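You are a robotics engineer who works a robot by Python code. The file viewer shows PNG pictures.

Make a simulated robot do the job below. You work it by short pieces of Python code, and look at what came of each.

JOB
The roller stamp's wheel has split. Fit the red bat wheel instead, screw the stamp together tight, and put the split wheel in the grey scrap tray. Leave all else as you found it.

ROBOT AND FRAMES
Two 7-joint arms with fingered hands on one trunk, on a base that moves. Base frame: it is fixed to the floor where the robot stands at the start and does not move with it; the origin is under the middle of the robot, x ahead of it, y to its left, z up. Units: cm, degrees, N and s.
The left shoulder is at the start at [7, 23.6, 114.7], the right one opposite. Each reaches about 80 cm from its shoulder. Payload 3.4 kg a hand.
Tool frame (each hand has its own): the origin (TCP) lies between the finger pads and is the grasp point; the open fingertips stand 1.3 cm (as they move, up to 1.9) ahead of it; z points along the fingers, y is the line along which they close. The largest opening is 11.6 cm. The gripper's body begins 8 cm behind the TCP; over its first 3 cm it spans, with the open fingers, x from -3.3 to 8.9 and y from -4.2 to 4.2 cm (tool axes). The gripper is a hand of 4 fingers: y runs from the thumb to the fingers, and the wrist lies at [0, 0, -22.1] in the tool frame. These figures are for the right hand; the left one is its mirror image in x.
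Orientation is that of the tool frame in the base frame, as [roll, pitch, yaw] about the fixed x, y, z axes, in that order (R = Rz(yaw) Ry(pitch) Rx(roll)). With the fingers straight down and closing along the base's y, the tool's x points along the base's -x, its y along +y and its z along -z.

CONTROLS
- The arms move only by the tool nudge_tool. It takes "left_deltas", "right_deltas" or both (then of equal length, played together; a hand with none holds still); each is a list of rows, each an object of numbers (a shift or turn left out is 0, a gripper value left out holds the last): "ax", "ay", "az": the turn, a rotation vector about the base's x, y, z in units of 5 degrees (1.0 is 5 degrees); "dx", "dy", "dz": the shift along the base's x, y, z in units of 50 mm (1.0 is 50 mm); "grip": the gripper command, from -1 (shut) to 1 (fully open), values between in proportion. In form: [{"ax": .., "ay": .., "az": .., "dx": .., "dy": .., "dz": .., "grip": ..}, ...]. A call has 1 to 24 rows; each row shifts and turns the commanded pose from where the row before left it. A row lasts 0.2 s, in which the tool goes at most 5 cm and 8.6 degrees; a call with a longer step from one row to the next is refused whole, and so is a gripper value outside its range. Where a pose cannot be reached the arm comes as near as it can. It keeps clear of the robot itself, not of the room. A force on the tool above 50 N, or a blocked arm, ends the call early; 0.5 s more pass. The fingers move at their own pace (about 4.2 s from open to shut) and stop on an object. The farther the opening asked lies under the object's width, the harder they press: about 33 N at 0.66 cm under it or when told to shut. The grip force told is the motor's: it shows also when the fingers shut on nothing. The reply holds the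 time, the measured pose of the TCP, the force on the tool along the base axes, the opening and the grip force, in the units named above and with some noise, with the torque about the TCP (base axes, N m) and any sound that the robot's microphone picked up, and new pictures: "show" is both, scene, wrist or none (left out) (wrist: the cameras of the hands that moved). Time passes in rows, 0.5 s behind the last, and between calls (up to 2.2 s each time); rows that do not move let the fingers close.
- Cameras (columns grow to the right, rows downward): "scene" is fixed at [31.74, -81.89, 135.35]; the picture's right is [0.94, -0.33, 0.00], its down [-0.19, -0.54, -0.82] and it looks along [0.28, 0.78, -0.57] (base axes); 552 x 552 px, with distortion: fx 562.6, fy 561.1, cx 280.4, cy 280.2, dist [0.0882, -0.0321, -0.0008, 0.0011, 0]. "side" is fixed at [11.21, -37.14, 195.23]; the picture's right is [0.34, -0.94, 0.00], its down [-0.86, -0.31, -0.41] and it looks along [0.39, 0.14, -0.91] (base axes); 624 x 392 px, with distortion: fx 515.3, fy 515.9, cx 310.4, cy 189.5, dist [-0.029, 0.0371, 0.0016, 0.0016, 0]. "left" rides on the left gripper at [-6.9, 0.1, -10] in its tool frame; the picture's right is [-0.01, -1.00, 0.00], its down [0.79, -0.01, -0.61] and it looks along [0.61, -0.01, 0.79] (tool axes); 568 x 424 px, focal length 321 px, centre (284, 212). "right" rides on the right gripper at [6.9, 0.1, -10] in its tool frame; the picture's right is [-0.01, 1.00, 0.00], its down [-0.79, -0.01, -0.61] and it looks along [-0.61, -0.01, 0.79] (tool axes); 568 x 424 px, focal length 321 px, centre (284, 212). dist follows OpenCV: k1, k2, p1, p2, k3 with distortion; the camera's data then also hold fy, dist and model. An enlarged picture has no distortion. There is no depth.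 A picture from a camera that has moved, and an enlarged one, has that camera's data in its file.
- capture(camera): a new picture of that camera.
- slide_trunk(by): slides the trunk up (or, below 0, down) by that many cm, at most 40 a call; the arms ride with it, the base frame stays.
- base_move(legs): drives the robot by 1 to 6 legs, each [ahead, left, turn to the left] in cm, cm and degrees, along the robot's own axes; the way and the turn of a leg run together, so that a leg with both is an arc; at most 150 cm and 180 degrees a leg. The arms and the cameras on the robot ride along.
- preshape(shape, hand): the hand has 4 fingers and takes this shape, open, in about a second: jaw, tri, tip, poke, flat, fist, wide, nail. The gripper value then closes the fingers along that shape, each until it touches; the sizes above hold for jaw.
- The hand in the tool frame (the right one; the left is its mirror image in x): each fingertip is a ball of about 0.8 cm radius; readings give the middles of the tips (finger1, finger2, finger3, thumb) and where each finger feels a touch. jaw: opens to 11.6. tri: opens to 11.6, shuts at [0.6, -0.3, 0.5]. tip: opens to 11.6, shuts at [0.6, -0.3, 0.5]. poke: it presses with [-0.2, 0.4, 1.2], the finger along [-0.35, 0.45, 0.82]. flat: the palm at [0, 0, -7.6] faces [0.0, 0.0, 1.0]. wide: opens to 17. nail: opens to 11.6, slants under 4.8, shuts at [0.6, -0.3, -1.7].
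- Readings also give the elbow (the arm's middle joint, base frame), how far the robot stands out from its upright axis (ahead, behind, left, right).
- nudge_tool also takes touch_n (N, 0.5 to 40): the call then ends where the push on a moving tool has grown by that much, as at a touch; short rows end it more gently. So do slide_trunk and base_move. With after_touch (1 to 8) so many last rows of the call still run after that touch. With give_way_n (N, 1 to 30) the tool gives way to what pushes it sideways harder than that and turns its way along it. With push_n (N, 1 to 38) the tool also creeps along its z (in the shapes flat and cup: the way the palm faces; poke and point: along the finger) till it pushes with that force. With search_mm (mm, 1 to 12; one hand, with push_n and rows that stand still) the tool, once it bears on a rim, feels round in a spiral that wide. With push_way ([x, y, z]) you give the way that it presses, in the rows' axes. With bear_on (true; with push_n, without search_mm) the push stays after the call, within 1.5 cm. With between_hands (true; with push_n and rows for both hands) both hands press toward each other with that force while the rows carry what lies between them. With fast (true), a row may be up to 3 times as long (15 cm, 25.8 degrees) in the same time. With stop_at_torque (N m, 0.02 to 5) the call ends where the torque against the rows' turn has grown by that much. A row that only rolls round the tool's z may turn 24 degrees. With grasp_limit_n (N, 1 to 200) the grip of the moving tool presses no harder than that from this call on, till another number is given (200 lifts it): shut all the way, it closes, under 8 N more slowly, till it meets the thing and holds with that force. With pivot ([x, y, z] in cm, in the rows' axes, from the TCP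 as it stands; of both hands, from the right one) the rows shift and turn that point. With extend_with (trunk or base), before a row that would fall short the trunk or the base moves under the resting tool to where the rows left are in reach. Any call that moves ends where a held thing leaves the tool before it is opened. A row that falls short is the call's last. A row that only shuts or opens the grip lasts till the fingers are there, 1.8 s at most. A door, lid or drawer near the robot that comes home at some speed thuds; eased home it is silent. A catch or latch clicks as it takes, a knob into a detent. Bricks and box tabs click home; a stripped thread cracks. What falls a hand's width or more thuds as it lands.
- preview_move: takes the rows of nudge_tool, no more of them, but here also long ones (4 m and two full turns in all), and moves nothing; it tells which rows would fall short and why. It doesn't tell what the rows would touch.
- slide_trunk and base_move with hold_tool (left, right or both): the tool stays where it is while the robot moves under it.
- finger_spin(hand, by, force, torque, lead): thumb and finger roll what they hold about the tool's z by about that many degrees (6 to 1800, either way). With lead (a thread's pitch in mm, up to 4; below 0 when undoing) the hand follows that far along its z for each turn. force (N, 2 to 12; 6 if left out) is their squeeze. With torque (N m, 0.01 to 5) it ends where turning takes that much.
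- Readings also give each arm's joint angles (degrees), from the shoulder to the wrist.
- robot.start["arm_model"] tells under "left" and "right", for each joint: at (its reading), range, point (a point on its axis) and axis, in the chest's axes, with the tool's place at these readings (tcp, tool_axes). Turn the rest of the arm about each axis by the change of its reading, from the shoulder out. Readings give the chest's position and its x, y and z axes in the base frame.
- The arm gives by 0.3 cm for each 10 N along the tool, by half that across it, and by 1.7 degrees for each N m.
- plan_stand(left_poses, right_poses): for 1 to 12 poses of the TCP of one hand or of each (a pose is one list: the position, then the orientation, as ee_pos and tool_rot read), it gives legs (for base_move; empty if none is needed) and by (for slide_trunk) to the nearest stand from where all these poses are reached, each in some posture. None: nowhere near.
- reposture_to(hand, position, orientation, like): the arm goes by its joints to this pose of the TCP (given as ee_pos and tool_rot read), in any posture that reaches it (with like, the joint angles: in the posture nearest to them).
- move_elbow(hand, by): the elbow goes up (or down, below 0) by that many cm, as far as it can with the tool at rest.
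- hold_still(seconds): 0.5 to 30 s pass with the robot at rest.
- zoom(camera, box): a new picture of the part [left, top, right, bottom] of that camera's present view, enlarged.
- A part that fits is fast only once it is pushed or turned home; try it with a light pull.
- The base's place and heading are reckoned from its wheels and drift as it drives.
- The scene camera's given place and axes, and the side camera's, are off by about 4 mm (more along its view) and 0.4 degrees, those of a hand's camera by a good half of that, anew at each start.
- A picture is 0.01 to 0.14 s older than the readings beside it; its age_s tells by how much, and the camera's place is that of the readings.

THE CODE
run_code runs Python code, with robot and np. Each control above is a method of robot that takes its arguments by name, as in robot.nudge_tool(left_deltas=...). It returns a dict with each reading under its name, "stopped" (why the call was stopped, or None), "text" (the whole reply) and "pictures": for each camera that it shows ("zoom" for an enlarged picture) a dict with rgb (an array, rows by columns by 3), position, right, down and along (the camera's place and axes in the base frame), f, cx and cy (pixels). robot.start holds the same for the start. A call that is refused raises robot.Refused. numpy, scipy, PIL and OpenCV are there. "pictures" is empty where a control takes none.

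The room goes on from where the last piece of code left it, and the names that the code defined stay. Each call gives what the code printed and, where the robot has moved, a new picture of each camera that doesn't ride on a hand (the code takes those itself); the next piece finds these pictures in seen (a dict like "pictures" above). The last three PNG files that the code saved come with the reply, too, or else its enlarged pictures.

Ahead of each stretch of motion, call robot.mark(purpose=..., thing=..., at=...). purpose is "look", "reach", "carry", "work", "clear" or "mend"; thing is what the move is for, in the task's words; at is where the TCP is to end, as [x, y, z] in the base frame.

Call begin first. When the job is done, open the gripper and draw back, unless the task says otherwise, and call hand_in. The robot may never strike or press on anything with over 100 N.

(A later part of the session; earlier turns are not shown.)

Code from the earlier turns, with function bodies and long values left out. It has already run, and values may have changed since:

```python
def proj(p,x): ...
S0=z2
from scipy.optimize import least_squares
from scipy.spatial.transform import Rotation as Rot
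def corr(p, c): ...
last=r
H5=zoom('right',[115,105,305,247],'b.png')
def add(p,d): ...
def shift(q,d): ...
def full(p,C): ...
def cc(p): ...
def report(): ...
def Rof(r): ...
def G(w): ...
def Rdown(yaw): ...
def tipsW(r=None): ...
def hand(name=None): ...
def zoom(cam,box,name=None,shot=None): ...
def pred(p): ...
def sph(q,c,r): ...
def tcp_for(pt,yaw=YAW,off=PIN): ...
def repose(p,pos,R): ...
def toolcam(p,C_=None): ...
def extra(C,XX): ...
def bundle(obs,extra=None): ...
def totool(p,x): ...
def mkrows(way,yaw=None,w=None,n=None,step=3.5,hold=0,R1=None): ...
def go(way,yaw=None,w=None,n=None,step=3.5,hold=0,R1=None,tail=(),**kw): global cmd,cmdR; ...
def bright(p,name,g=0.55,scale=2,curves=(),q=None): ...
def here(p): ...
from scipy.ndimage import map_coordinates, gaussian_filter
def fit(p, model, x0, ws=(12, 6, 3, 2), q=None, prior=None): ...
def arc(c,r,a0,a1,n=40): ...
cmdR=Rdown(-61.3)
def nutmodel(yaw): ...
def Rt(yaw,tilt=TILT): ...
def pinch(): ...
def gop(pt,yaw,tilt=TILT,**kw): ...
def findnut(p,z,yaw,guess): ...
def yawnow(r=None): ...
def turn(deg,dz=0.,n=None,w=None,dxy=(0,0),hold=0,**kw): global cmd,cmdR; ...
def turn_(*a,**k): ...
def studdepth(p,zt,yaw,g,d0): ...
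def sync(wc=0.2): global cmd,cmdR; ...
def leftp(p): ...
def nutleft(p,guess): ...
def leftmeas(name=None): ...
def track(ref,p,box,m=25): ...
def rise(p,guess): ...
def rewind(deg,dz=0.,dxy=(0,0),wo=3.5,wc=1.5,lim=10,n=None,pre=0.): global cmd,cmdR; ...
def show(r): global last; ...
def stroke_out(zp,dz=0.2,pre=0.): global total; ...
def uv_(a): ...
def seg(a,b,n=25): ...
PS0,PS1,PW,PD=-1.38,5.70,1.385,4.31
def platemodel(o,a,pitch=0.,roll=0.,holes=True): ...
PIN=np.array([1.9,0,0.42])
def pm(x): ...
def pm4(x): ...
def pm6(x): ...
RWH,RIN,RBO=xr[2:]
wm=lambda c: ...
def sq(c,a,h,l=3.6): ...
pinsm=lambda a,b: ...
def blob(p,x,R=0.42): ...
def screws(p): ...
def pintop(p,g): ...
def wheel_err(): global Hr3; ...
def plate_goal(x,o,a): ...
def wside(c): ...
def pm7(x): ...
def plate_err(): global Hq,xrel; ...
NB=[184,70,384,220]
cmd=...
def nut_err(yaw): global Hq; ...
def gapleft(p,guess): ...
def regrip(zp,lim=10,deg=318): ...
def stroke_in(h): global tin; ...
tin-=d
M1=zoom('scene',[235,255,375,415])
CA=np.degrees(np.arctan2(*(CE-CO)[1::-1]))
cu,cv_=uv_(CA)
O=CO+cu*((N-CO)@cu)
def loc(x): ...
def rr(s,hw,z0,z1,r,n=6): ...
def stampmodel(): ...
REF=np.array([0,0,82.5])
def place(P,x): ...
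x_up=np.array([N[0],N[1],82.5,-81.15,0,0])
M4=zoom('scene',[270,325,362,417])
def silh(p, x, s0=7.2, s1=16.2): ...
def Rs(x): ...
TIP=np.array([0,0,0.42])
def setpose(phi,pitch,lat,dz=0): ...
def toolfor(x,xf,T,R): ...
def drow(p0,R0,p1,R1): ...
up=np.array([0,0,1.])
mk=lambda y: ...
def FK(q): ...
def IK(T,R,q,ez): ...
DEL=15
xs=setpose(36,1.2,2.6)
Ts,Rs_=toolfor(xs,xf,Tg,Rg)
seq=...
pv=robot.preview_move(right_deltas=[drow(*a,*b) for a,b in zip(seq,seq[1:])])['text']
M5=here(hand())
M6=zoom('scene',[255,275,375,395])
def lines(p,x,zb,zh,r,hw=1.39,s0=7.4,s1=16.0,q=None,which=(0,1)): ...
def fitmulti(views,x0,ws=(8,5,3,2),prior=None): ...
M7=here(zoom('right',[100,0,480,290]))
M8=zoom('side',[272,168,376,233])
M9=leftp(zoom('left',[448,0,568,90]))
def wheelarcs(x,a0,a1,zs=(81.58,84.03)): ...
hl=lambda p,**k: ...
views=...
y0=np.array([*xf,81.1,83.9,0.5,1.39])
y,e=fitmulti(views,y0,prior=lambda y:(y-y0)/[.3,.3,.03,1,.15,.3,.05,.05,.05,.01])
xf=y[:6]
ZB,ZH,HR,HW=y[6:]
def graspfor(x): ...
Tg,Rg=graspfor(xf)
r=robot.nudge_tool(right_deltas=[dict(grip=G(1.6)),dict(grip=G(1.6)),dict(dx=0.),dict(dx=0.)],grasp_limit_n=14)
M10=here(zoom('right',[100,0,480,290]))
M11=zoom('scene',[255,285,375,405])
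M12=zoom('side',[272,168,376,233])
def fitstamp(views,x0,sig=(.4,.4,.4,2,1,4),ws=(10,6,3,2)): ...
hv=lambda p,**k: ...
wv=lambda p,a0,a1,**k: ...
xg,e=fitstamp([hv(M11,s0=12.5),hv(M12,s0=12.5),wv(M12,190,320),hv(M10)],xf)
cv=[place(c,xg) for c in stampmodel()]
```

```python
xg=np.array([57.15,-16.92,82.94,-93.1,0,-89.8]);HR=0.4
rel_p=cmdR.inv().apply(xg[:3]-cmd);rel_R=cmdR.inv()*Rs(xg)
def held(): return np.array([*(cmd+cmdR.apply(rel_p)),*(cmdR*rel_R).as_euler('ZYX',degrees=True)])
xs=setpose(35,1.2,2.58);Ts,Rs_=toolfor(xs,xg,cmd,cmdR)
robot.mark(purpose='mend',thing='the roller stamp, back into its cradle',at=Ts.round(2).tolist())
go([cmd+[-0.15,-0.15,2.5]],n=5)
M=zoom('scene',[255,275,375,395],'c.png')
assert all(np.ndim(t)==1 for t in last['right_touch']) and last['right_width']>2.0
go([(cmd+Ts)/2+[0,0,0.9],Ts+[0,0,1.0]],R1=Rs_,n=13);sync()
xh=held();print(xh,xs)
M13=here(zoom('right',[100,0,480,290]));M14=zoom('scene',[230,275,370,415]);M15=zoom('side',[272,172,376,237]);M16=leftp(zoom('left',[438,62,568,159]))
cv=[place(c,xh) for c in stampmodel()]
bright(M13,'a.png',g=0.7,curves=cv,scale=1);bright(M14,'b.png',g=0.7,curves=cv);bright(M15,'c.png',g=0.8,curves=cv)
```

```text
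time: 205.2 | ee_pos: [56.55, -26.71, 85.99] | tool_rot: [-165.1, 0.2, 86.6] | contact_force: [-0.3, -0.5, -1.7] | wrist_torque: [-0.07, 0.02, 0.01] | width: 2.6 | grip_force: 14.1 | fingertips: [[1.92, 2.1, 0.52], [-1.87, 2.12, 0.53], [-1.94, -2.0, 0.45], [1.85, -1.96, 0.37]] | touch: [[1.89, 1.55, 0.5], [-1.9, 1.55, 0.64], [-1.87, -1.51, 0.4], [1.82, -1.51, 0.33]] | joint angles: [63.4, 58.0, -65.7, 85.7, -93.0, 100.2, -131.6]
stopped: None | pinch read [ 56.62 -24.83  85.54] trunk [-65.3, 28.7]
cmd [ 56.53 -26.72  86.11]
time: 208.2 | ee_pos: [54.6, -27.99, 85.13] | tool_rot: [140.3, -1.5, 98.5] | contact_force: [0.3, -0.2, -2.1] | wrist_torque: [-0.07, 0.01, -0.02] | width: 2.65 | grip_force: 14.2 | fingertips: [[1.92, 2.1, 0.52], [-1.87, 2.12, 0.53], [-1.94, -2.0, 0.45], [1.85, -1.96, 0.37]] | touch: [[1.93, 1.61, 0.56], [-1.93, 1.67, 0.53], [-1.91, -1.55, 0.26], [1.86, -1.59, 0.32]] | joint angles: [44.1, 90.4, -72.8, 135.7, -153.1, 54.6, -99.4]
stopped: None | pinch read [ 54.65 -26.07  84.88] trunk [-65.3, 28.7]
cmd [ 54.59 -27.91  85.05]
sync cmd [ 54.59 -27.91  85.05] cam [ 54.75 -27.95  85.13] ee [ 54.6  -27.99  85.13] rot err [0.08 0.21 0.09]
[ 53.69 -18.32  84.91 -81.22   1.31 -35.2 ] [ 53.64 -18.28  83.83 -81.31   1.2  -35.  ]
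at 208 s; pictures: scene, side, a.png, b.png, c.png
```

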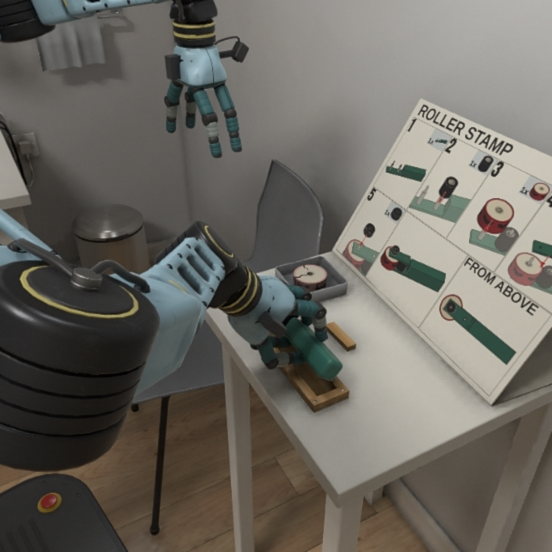

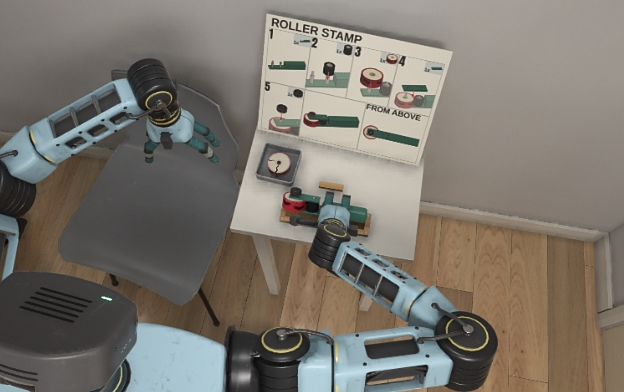

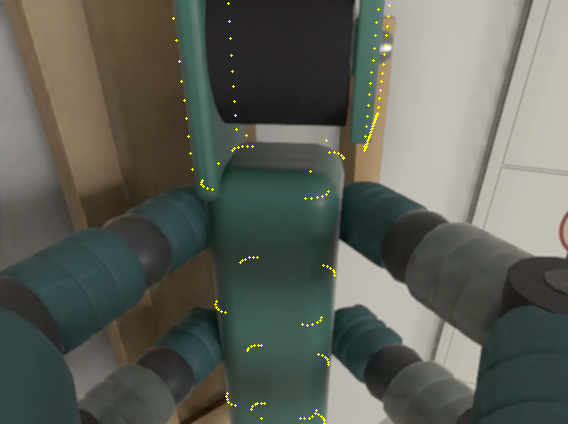

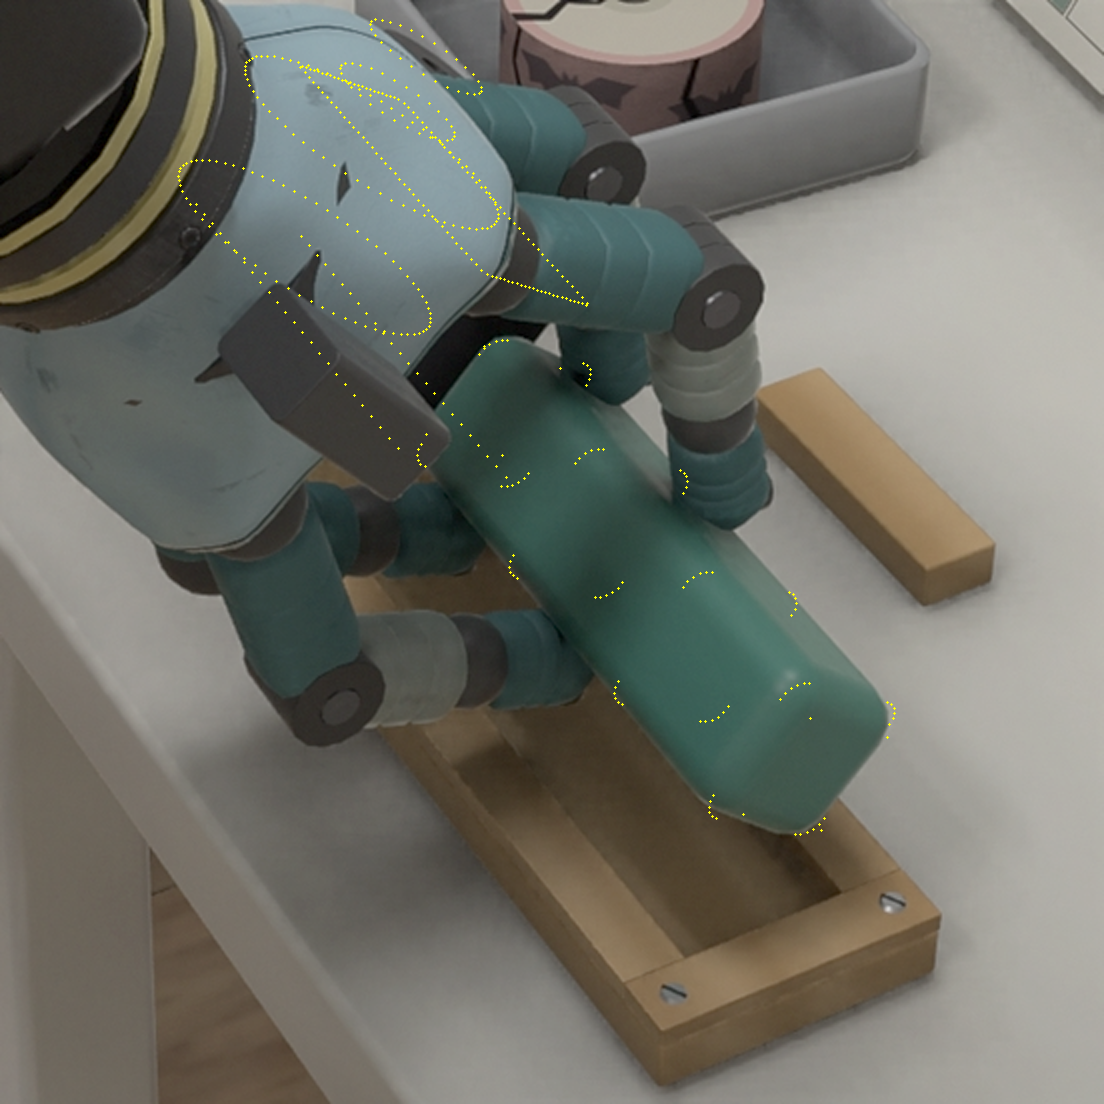

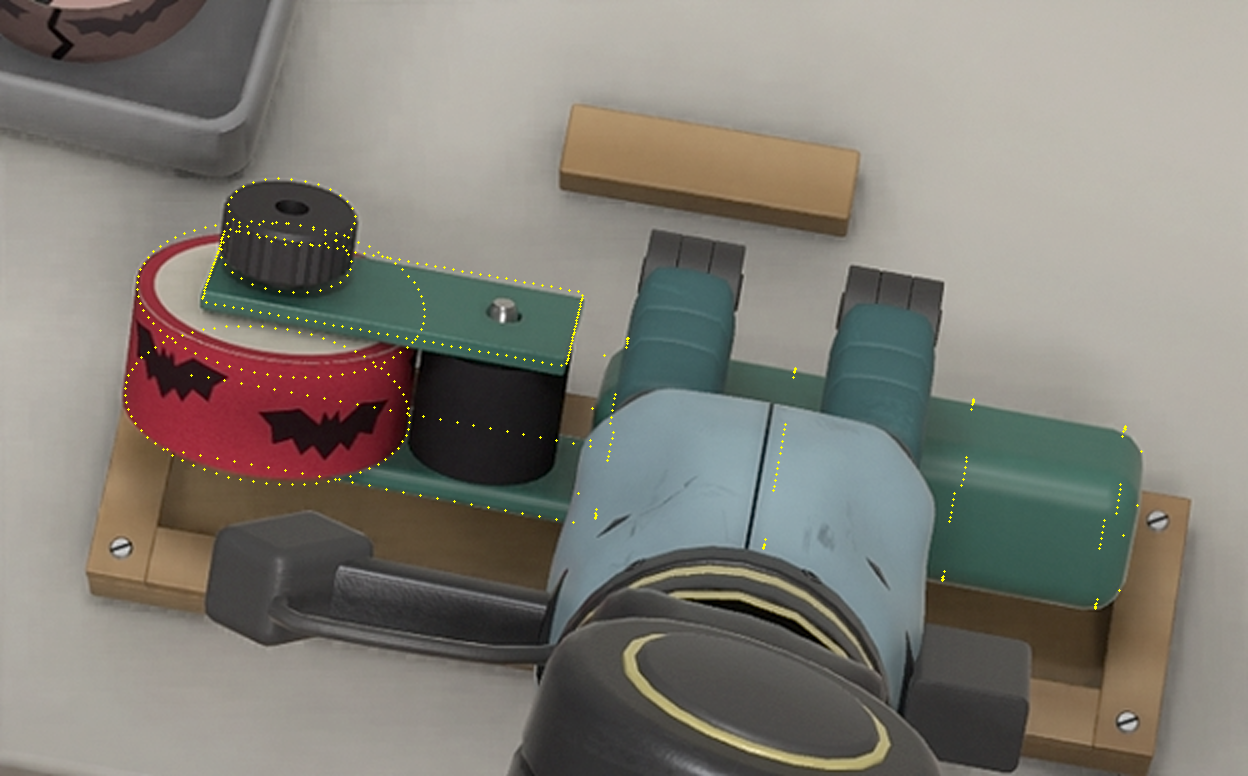

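```python
def headv(p,a0=150,a1=320): return (p,lambda x,q:[place(c,x) for c in [arc([0,0,84.03],RWH,a0,a1),arc([0,0,84.03],RIN,a0,a1)]+platemodel([0,0,84.5],0,holes=False)[1:]])
x0=xh+[0,0,0,0,0,3.5]
xh2,e=fitstamp([headv(M15),wv(M15,190,340,zs=(81.58,)),hv(M15,s0=13),hv(M14,s0=12.8),headv(M16,100,300)],x0,ws=(8,5,3,2));print(xh2,e)
rel_p=cmdR.inv().apply(xh2[:3]-cmd);rel_R=cmdR.inv()*Rs(xh2)
xs=setpose(-xh2[5],1.2,2.58);Ts,Rs_=toolfor(xs,xh2,cmd,cmdR)
print(xs,Ts-cmd,np.degrees((Rs_*cmdR.inv()).as_rotvec()),'tips',[loc(Ts+Rs_.apply(t)) for t in last['right_fingertips']],'handle low',min([loc(q) for q in place(rr(16.4,1.39,ZB,ZH,HR,12),xs)],key=lambda q:q[2]),'plate edge',loc(place([-1.6,1.39,ZB],xs)))
cv=[place(c,xh2) for c in stampmodel()]
bright(M16,'a.png',g=0.7,curves=cv);bright(M15,'c.png',g=0.8,curves=cv)
```

```text
[ 53.56 -18.37  85.07 -81.76   0.2  -40.26] 0.2923423230036103
[ 53.86 -18.25  83.98 -81.31   1.2  -40.26] [ 0.38  0.13 -1.26] [0.98 0.15 0.45] tips [array([ 7.81,  2.7 , 84.88]), array([11.6 ,  2.74, 84.72]), array([11.58, -0.48, 82.15]), array([ 7.79, -0.52, 82.4 ])] handle low [16.41  1.11 81.78] plate edge [-1.59  1.16 81.99]
at 208 s; pictures: a.png, c.png
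```

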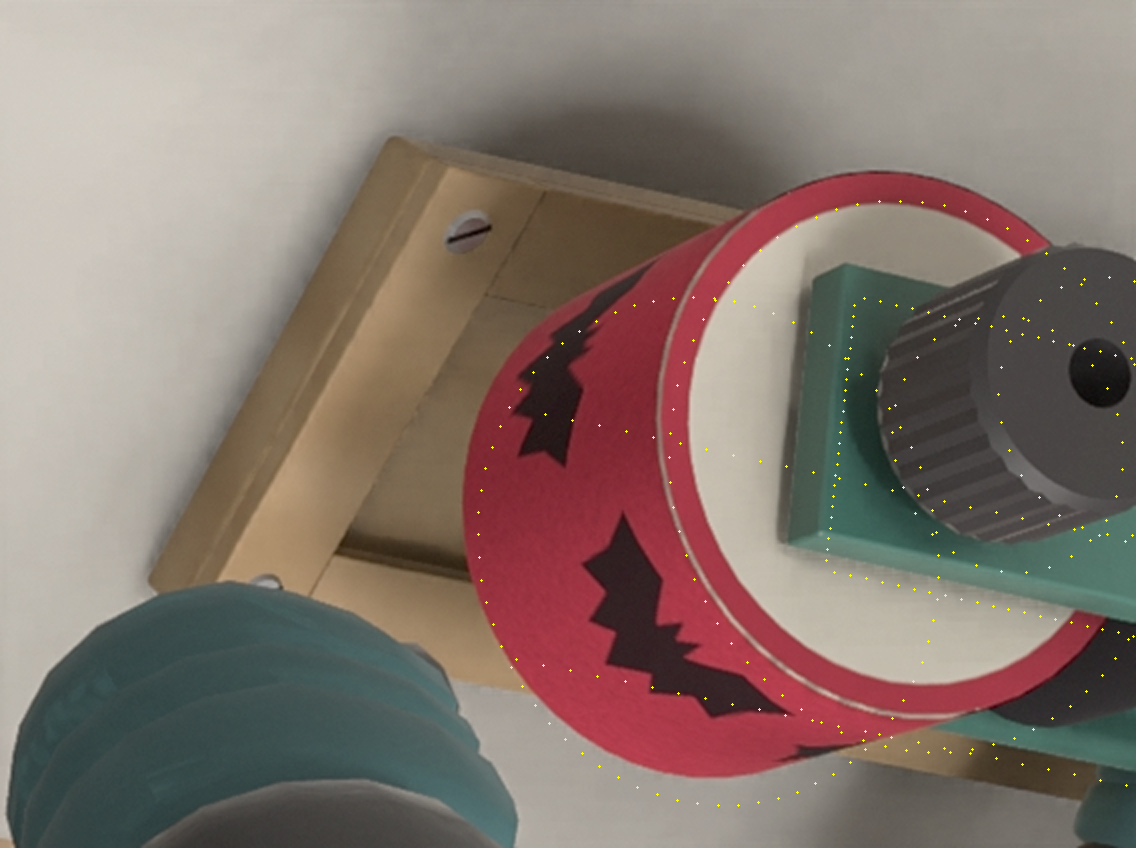

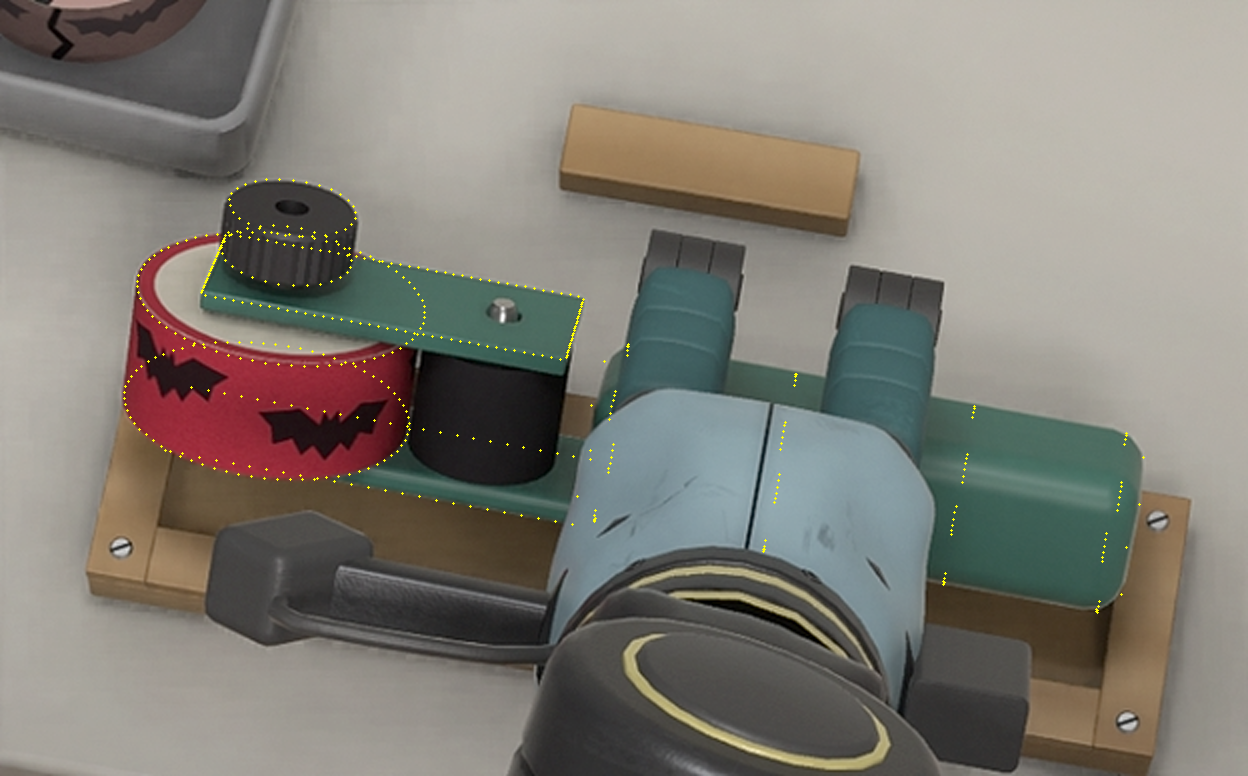

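```python
corrs=[(M16,[0,0,85.99],550,186.5),(M16,[PS0,PW,84.5],423,132),(M16,[PS0,-PW,84.5],410,266),(M15,[0,0,85.99],146,104),(M15,[PS1,PW,84.5],291.5,148),(M15,[PS1,-PW,84.5],283.5,180),(M15,[PS0,-PW,84.5],101.5,149),(M15,[PD,0,84.79],252,151.5),(M13,[PS1,-PW,84.5],372,142)]
s=least_squares(lambda x:np.concatenate([(proj(cc(p),place(P_,x))-[u,v]) for p,P_,u,v in corrs]+[(x-xh)[3:5]/0.3]),xh,loss='soft_l1');print(s.x,s.fun.round(1))
xh2,e=fitstamp([headv(M15),wv(M15,190,340,zs=(81.58,)),hv(M15,s0=13),hv(M14,s0=12.8),headv(M16,100,300)],s.x,ws=(4,3,2));print(xh2,e)
rel_p=cmdR.inv().apply(xh2[:3]-cmd);rel_R=cmdR.inv()*Rs(xh2)
for ph,pit in ((-xh2[5],1.2),(35,0.8),(35,1.2)):
    xs=setpose(ph,pit,2.58);Ts,Rs_=toolfor(xs,xh2,cmd,cmdR)
    print(xs,Ts-cmd,np.degrees((Rs_*cmdR.inv()).as_rotvec()),'tips',[loc(Ts+Rs_.apply(t)) for t in last['right_fingertips']],'handle low',min([loc(q) for q in place(rr(16.4,1.39,ZB,ZH,HR,12),xs)],key=lambda q:q[2]),'plate edge',loc(place([-1.6,1.39,ZB],xs)))
cv=[place(c,xh2) for c in stampmodel()]
bright(M16,'a.png',g=0.7,curves=cv,scale=1);bright(M14,'b.png',g=0.8,curves=cv,scale=1);bright(M15,'c.png',g=0.8,curves=cv,scale=1)
```

```text
[ 53.75 -18.28  84.72 -81.45   1.13 -40.05] [ 1.3 -0.6 -1.3  0.  -2.2  2.9  0.7 -1.6 -0.4 -0.8 -0.5 -1.2 -0.4 -3.1  0.7 -1.7 -6.6  2.5 -0.8 -0.6]
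[ 53.75 -18.33  84.7  -82.32  -0.82 -40.37] 0.4332979294124952
[ 53.86 -18.24  83.98 -81.31   1.2  -40.37] [ 0.28  0.1  -1.06] [2.   0.29 1.  ] tips [array([ 7.83,  2.58, 85.11]), array([11.62,  2.66, 84.89]), array([11.58, -0.56, 82.32]), array([ 7.8 , -0.64, 82.64])] handle low [16.41  1.11 81.78] plate edge [-1.59  1.16 81.99]
[ 53.63 -18.26  83.83 -81.31   0.8  -35.  ] [ 0.03  0.08 -1.18] [ 2.37 -5.09  1.  ] tips [array([ 7.81,  2.23, 85.15]), array([11.59,  2.32, 84.96]), array([11.57, -0.65, 82.1 ]), array([ 7.79, -0.75, 82.38])] handle low [16.41  1.   81.75] plate edge [-1.59  1.12 81.85]
[ 53.64 -18.28  83.83 -81.31   1.2  -35.  ] [ 0.03  0.06 -1.25] [ 2.76 -5.03  0.98] tips [array([ 7.83,  2.23, 85.1 ]), array([11.62,  2.32, 84.88]), array([11.57, -0.65, 82.02]), array([ 7.79, -0.75, 82.33])] handle low [16.41  1.   81.64] plate edge [-1.59  1.12 81.86]
at 208 s; pictures: a.png, b.png, c.png
```

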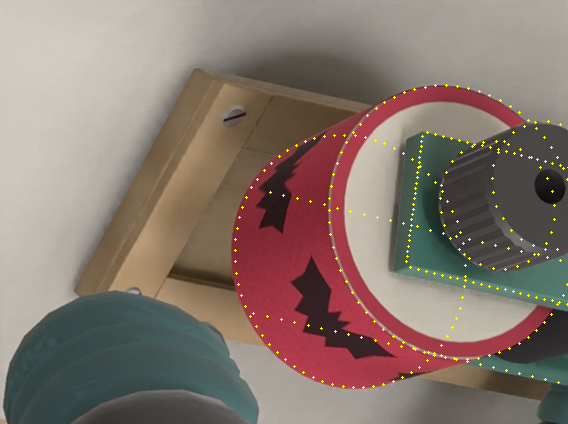

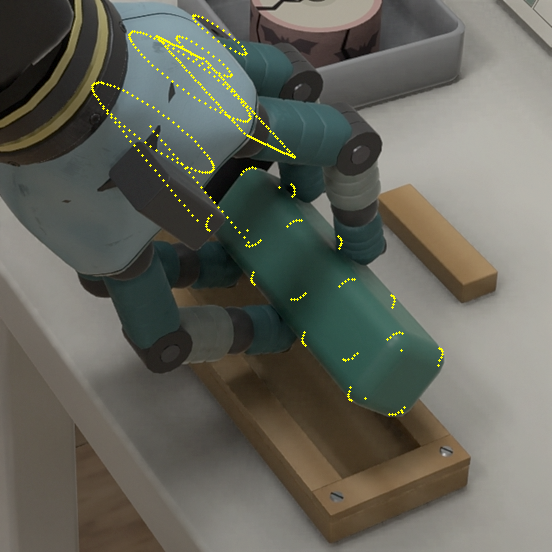

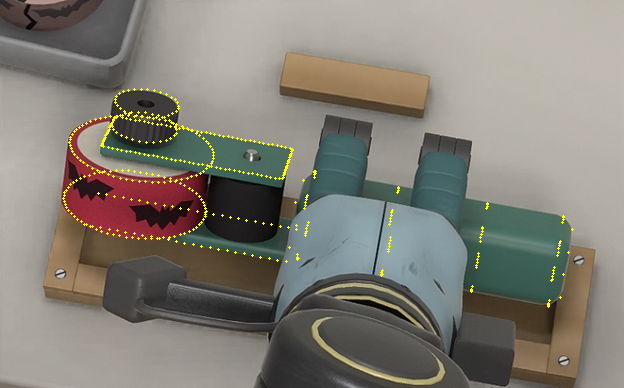

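```python
xh2[4]=-0.5;xh2[3]=-82.1
rel_p=cmdR.inv().apply(xh2[:3]-cmd);rel_R=cmdR.inv()*Rs(xh2)
xs=setpose(37,1.0,2.55);Ts,Rs_=toolfor(xs,xh2,cmd,cmdR)
seq=[(cmd,cmdR),(Ts,Rs_),(Ts+0.6*up-1.9*cv_,Rs_)]
pv=robot.preview_move(right_deltas=[drow(*a,*b) for a,b in zip(seq,seq[1:])])['text'];print(pv);assert pv.startswith('every')
r=go([Ts+[0,0,0.45],Ts+[0,0,-0.1]],R1=Rs_,n=8,touch_n=2.5);sync(0.0 if r['stopped'] else 0.2)
xh=held();print(xh,xs,[loc(t) for t in cmd+cmdR.apply(last['right_fingertips'])])
def looks():
    return zoom('scene',[230,275,370,415]),zoom('side',[272,172,376,237]),leftp(zoom('left',[438,62,568,159]))
M14,M15,M16=looks()
cv=[place(c,xh) for c in stampmodel()]
bright(M16,'a.png',g=0.7,curves=cv,scale=1);bright(M14,'b.png',g=0.7,curves=cv);bright(M15,'c.png',g=0.8,curves=cv,scale=1)
```

```text
every row is in reach
right fingertips at the last pose, as now bent (base frame): [[54.3, -26.0, 85.7], [54.9, -29.8, 85.5], [51.8, -30.1, 82.8], [51.2, -26.5, 83.0]]
time: 210.1 | ee_pos: [54.69, -27.81, 83.92] | tool_rot: [136.8, -2.9, 99.2] | contact_force: [-0.2, 1.1, -1.0] | wrist_torque: [-0.06, 0.0, 0.01] | width: 2.6 | grip_force: 14.7 | fingertips: [[1.89, 2.11, 0.38], [-1.87, 2.12, 0.53], [-1.94, -2.0, 0.45], [1.85, -1.96, 0.37]] | touch: [[1.89, 1.64, 0.49], [-1.92, 1.54, 0.6], [-1.92, -1.47, 0.39], [1.95, -1.53, 0.28]] | joint angles: [41.4, 90.6, -75.3, 135.1, -163.4, 50.7, -92.5]
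stopped: None | pinch read [ 54.7  -25.91  83.79] trunk [-65.3, 28.7]
cmd [ 54.71 -27.88  83.92]
sync cmd [ 54.71 -27.88  83.92] cam [ 54.6  -27.77  83.91] ee [ 54.69 -27.81  83.92] rot err [-0.02 -0.17 -0.22]
[ 53.67 -18.18  83.77 -81.53   0.96 -36.83] [ 53.69 -18.26  83.89 -81.31   1.   -37.  ] [array([ 7.78,  2.17, 85.18]), array([11.53,  2.32, 84.89]), array([11.49, -0.74, 82.12]), array([ 7.71, -0.8 , 82.4 ])]
at 210 s; pictures: scene, side, a.png, b.png, c.png
```

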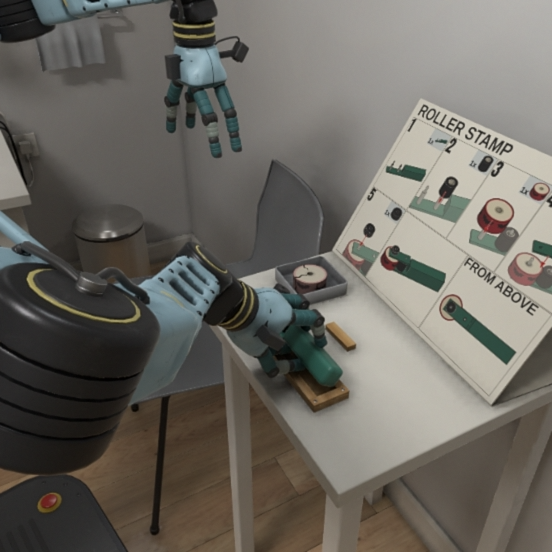

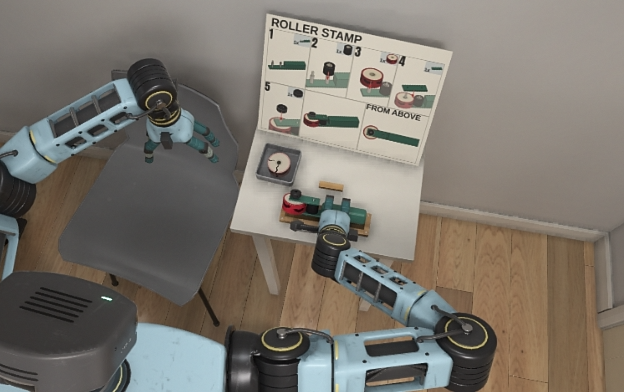

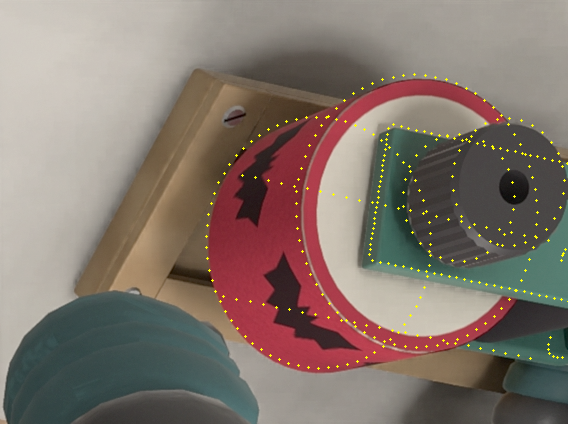

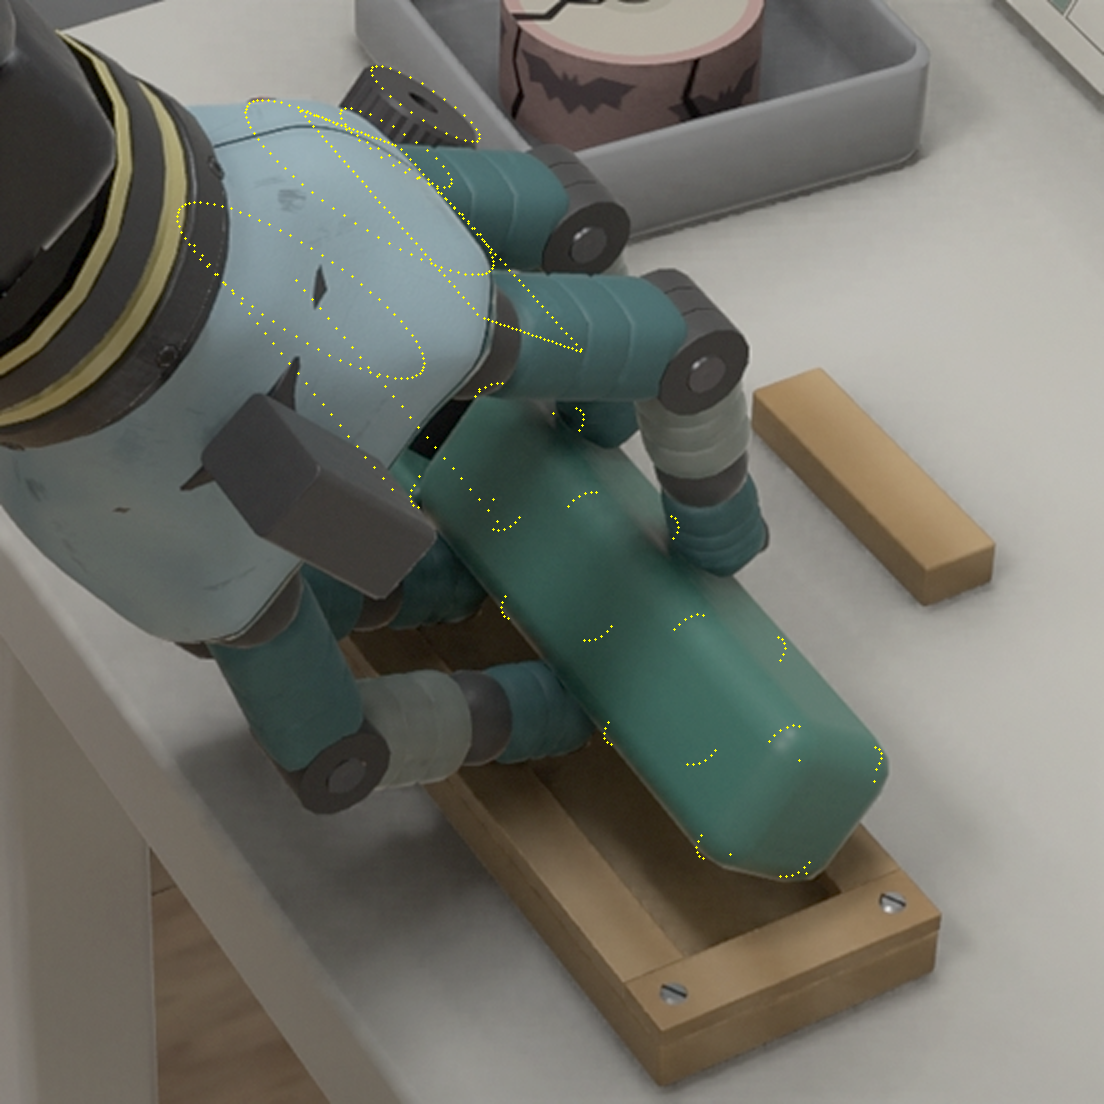

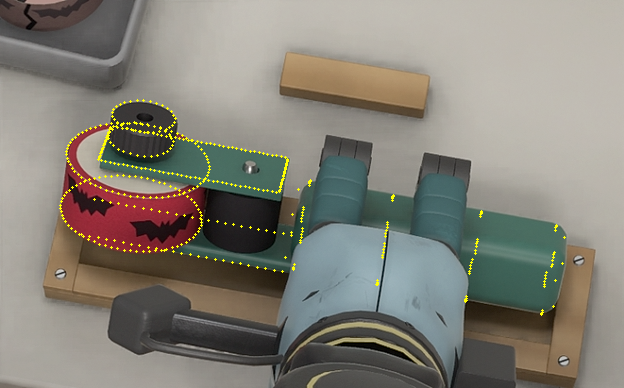

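```python
def Rroll(th): return Rot.from_rotvec(np.radians(th)*cu)*Rdown(CA+180)
R1=Rroll(34);print(R1.apply([0,0,1]))
low=O+cu*9.65+cv_*(-2.75)+[0,0,82.55];T1_=low-R1.apply([0,-(4.65+1.6)/2,0.45]);print(T1_-cmd,loc(T1_+R1.apply([0,3.12,0.45])))
robot.mark(purpose='mend',thing='the roller stamp, letting it settle upright',at=T1_.round(2).tolist())
r=go([cmd+[0,0,0.25],T1_],R1=R1,w=[None,2.9,3.25,3.6,3.95,4.3,4.65,4.65],n=8,hold=2);sync()
M14,M15,M16=looks();M17=here(hand())
cv=[place(c,x_up) for c in stampmodel()]
bright(M16,'a.png',g=0.7,curves=cv,scale=1);bright(M14,'b.png',g=0.7,curves=cv);bright(M15,'c.png',g=0.8,curves=cv)
```

```text
[ 0.55  0.08 -0.83]
[-0.79 -0.14  0.75] [ 9.65  2.43 86.04]
time: 212.4 | ee_pos: [53.76, -28.01, 84.51] | tool_rot: [145.9, -0.1, 98.7] | contact_force: [0.4, -0.3, -0.3] | mean force: [0.02, 0.26, -0.17] | wrist_torque: [0.03, -0.01, -0.02] | width: 4.72 | grip_force: 0.0 | fingertips: [[1.9, 3.11, 0.5], [-1.91, 3.11, 0.47], [-1.93, -3.32, 0.38], [1.77, -3.15, 0.33]] | joint angles: [45.0, 89.0, -71.1, 134.7, -144.1, 58.3, -105.9]
stopped: None | pinch read [ 53.7  -26.16  84.16] trunk [-65.3, 28.7]
cmd [ 53.87 -27.95  84.67]
sync cmd [ 53.87 -27.95  84.67] cam [ 53.85 -27.98  84.59] ee [ 53.76 -28.01  84.51] rot err [ 0.11 -0.12  0.06]
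at 212 s; pictures: scene, side, a.png, b.png, c.png
```

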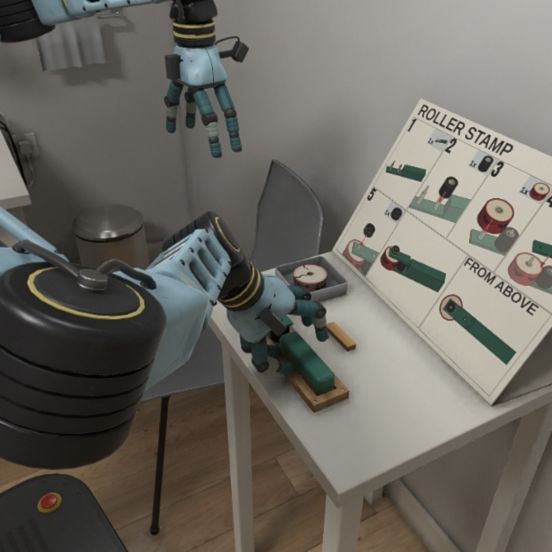

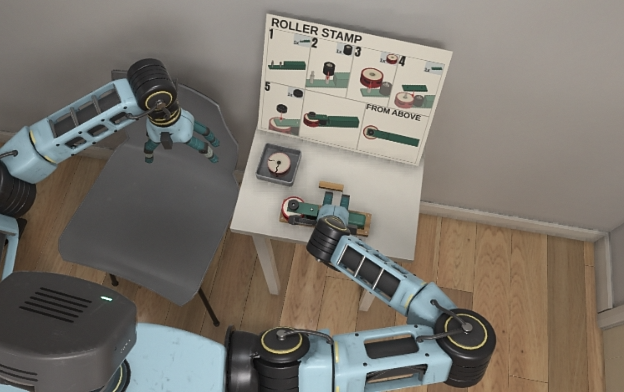

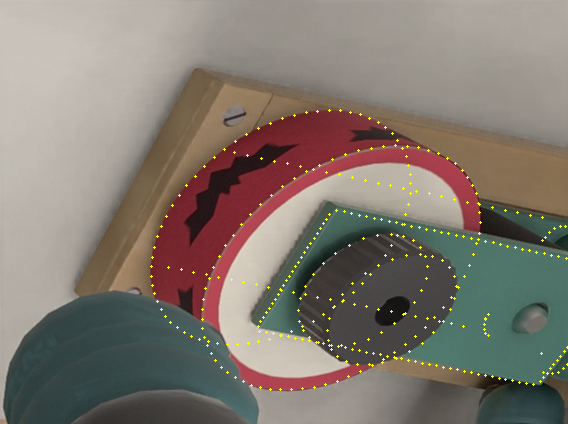

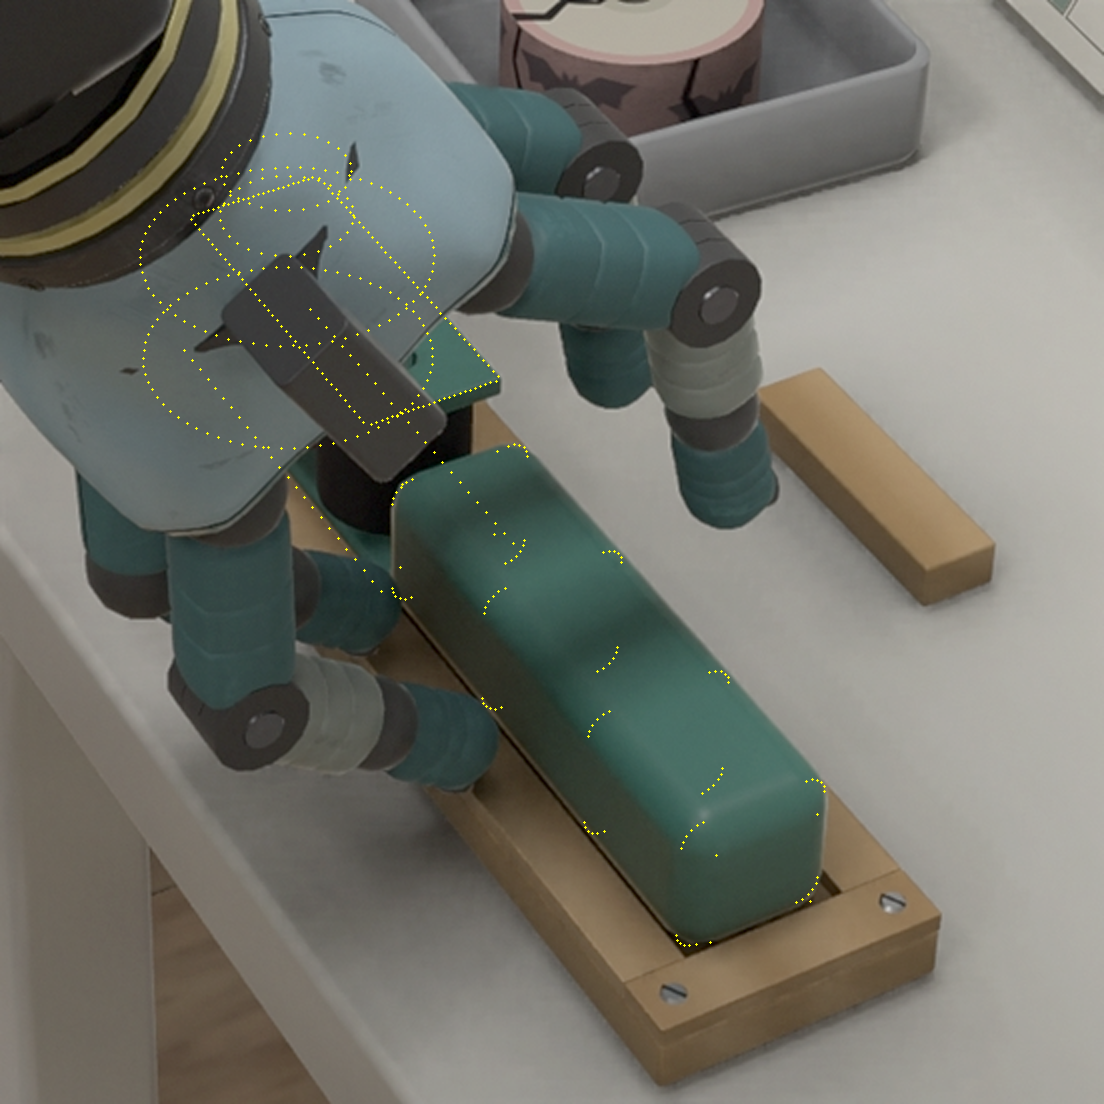

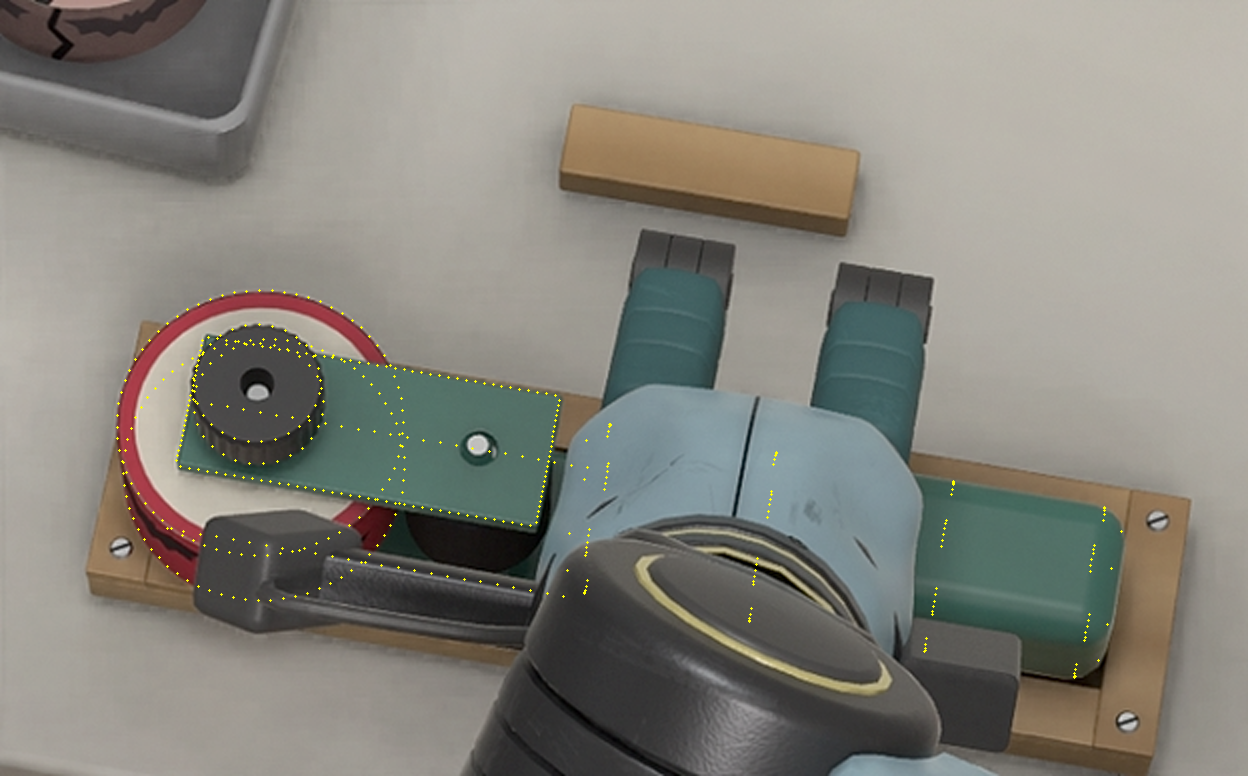

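```python
L=leftmeas();h=gapleft(L,0.05)
xu,e=fitstamp([headv(M15,20,250),hv(M15,s0=13),hv(M14,s0=12.8),headv(M16,100,300)],x_up,ws=(4,3,2));print(xu,e)
AX=np.array([52.8,-18.33])
robot.mark(purpose='reach',thing="the stamp's knurled nut",at=(np.array([*AX,85.62])-Rt(42,7).apply(PIN)).round(2).tolist())
go([cmd+[-0.4,0,3.4]],n=4)
R1=Rt(42,7);t=np.array([*AX,87.6])-R1.apply(PIN)
go([cmd+[-0.3,1.5,1.2],t+[0.3,-1.5,1.0],t],R1=R1,w=3.8,n=13)
sync();print(pinch())
H=here(zoom('right',[164,30,404,210]));n,e=findnut(H,85.94+h,42,AX);print(n,e);bright(H,'a.png',scale=1,curves=nutmodel(42)(n))
```

```text
stamp shift px [-3.69  0.56] 0.95 nut px [340.71 312.29] gap 0.063
[ 52.77 -18.38  82.54 -81.3   -0.09  -1.6 ] 0.4679947972771095
time: 213.7 | ee_pos: [53.33, -28.1, 87.82] | tool_rot: [145.9, -0.1, 98.8] | contact_force: [0.3, 1.1, -0.6] | wrist_torque: [0.0, 0.0, 0.0] | width: 4.7 | grip_force: 0.0 | fingertips: [[1.9, 3.11, 0.5], [-1.91, 3.11, 0.47], [-1.85, -3.29, 0.49], [1.77, -3.15, 0.33]] | joint angles: [47.7, 92.3, -67.6, 138.5, -137.5, 60.9, -108.5]
stopped: None | pinch read [ 53.26 -26.25  87.47] trunk [-65.3, 28.7]
cmd [ 53.42 -27.98  87.97]
time: 216.9 | ee_pos: [51.4, -19.43, 88.3] | tool_rot: [-179.8, 7.2, 42.2] | contact_force: [-0.8, 0.2, 0.0] | wrist_torque: [0.03, -0.01, -0.01] | width: 3.74 | grip_force: 0.0 | fingertips: [[1.93, 2.76, 0.5], [-1.9, 2.66, 0.48], [-1.84, -2.75, 0.56], [1.8, -2.73, 0.51]] | joint angles: [61.5, 53.6, -62.8, 106.1, -101.7, 104.2, -64.8]
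stopped: None | pinch read [ 52.73 -18.24  87.57] trunk [-65.3, 28.7]
cmd [ 51.44 -19.56  88.25]
sync cmd [ 51.44 -19.56  88.25] cam [ 51.42 -19.63  88.41] ee [ 51.4  -19.43  88.3 ] rot err [0.05 0.31 0.19]
[ 52.77 -18.3   87.68]
[ 52.8  -18.32  86.  ] 0.4271980556719782
at 217 s; pictures: scene, side, a.png
```

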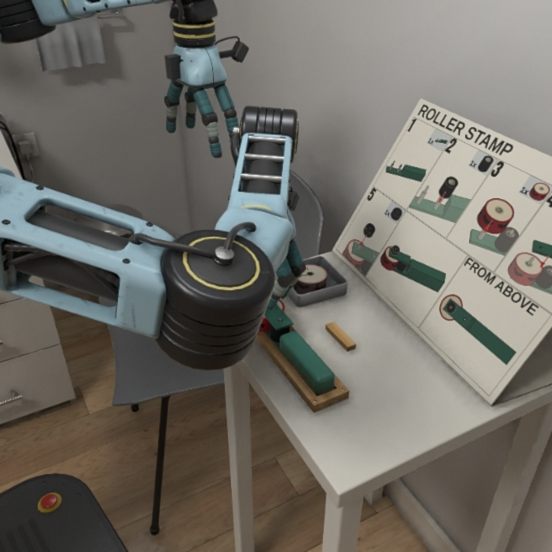

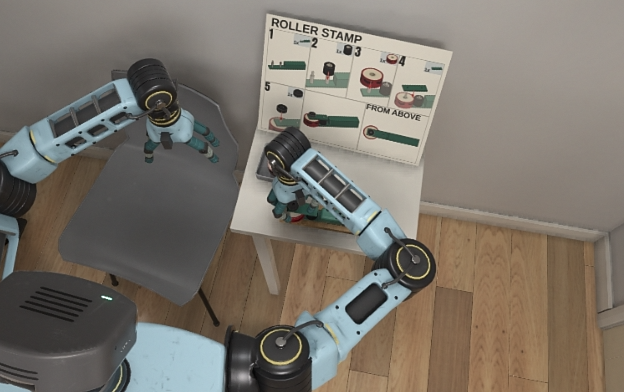

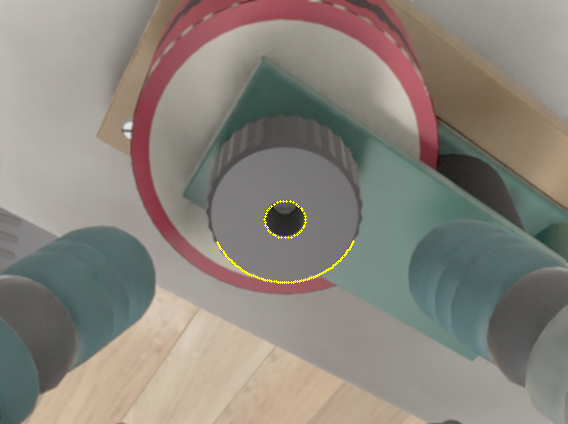

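```python
gop([[n[0],n[1],85.64]],42,7,n=5,touch_n=3);assert not last['stopped'];sync()
def wheelfit(yaw):
    H=here(zoom('right',[164,30,404,210]));wmod=lambda c:[arc(c,r_,yaw-95,yaw+95,60) for r_ in (RWH,RIN)]
    w,e2=fit(H,wmod,[*pinch()[:2],84.03],ws=(9,6,3,2));n,e=findnut(H,w[2]+1.91+h,yaw,pinch());print('wheel',w,round(e2,2),'nut',n,round(e,2),'nut-pinch',n-pinch())
    bright(H,'a.png',g=0.6,scale=1,curves=nutmodel(yaw)(n)+wmod(w));return n
n=wheelfit(42);d=n-pinch();assert np.linalg.norm(d[:2])<0.3 and 0.15<d[2]<0.6
dz=d[2]-0.38 if abs(d[2]-0.38)>0.1 else 0.
rows=([dict(dx=d[0]/5,dy=d[1]/5,dz=dz/5,grip=G(3.0))] if np.linalg.norm(d[:2])>0.07 or dz else [])
if rows: cmd=cmd+[*d[:2],dz]
robot.mark(purpose='work',thing="the stamp's knurled nut",at=(np.array([*AX,85.58])-Rt(-140,7).apply(PIN)).round(2).tolist())
r=robot.nudge_tool(right_deltas=rows+[dict(grip=G(1.5)),dict(dx=0.),dict(dx=0.)],grasp_limit_n=12);show(r)
Hk0=here(zoom('right',NB));studdepth(Hk0,n[2],42,n,0.55)
r,d1=turn_(-200,n=24,push_n=2,push_way=[0,0,-1],stop_at_torque=0.13);tin-=d1;sync(0.0);print('total in',tin)
Hk=here(zoom('right',NB));n_,dd,cv=studdepth(Hk,pinch()[2]+0.38,yawnow(),pinch(),0.5);bright(Hk,'a.png',scale=1,curves=cv)
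zoom('scene',[230,275,370,415],'b.png');L=leftmeas('c.png')
```

```text
time: 218.3 | ee_pos: [51.44, -19.57, 86.21] | tool_rot: [-179.9, 7.2, 41.7] | contact_force: [0.2, 0.4, 0.3] | wrist_torque: [-0.01, -0.02, 0.01] | width: 3.74 | grip_force: 0.1 | fingertips: [[1.93, 2.76, 0.5], [-1.9, 2.66, 0.48], [-1.84, -2.75, 0.56], [1.8, -2.73, 0.51]] | joint angles: [59.6, 53.4, -64.1, 105.5, -104.0, 101.7, -64.8]
stopped: None | pinch read [ 52.78 -18.39  85.48] trunk [-65.3, 28.7]
cmd [ 51.44 -19.55  86.29]
sync cmd [ 51.44 -19.55  86.29] cam [ 51.68 -19.59  86.19] ee [ 51.44 -19.57  86.21] rot err [-0.1   0.11 -0.31]
wheel [ 52.83 -18.36  83.97] 0.21 nut [ 52.85 -18.36  85.94] 0.4 nut-pinch [-0.05 -0.01  0.38]
time: 219.9 | ee_pos: [51.42, -19.55, 86.21] | tool_rot: [-179.9, 7.2, 41.7] | contact_force: [0.1, 0.1, -0.7] | mean force: [0.18, -0.24, -0.01] | wrist_torque: [0.0, 0.01, -0.02] | width: 1.89 | grip_force: 11.4 | fingertips: [[1.95, 1.63, 0.47], [-1.89, 0.63, 0.03], [-1.94, -0.61, -0.01], [1.77, -1.93, 0.3]] | touch: [[1.92, 1.24, 0.47], -, -, [1.79, -1.33, 0.48]] | joint angles: [59.6, 53.4, -64.1, 105.5, -104.0, 101.6, -64.8]
stopped: None | pinch read [ 52.66 -18.24  85.6 ] trunk [-65.3, 28.7]
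nut [ 52.84 -18.34  85.94] stud depth [0.572] 0.32 0.23
time: 225.4 | ee_pos: [54.46, -17.59, 86.09] | tool_rot: [-179.9, 6.9, -157.8] | contact_force: [-1.9, 0.6, 1.3] | wrist_torque: [0.02, 0.0, 0.0] | width: 1.82 | grip_force: 12.4 | fingertips: [[1.89, 1.84, 0.53], [-1.89, 0.63, 0.03], [-1.94, -0.61, -0.01], [1.79, -1.8, 0.43]] | touch: [[1.98, 1.38, 0.5], -, -, [1.8, -1.25, 0.48]] | joint angles: [46.3, 51.8, -49.0, 109.8, -117.8, 96.7, 132.4]
stopped: None | pinch read [ 52.81 -18.24  85.39] trunk [-65.3, 28.7]
turned -200.0 cmd [ 54.61 -17.68  86.22] yaw -158.3 pinch [ 52.91 -18.35  85.56]
sync cmd [ 54.61 -17.68  86.22] cam [ 54.51 -17.66  86.11] ee [ 54.46 -17.59  86.09] rot err [-0.21  0.26  0.51]
total in 1472.0
nut [ 52.82 -18.3   85.84] stud depth [0.491] 0.35 0.03
at 225 s; pictures: scene, side, a.png, b.png, c.png
```

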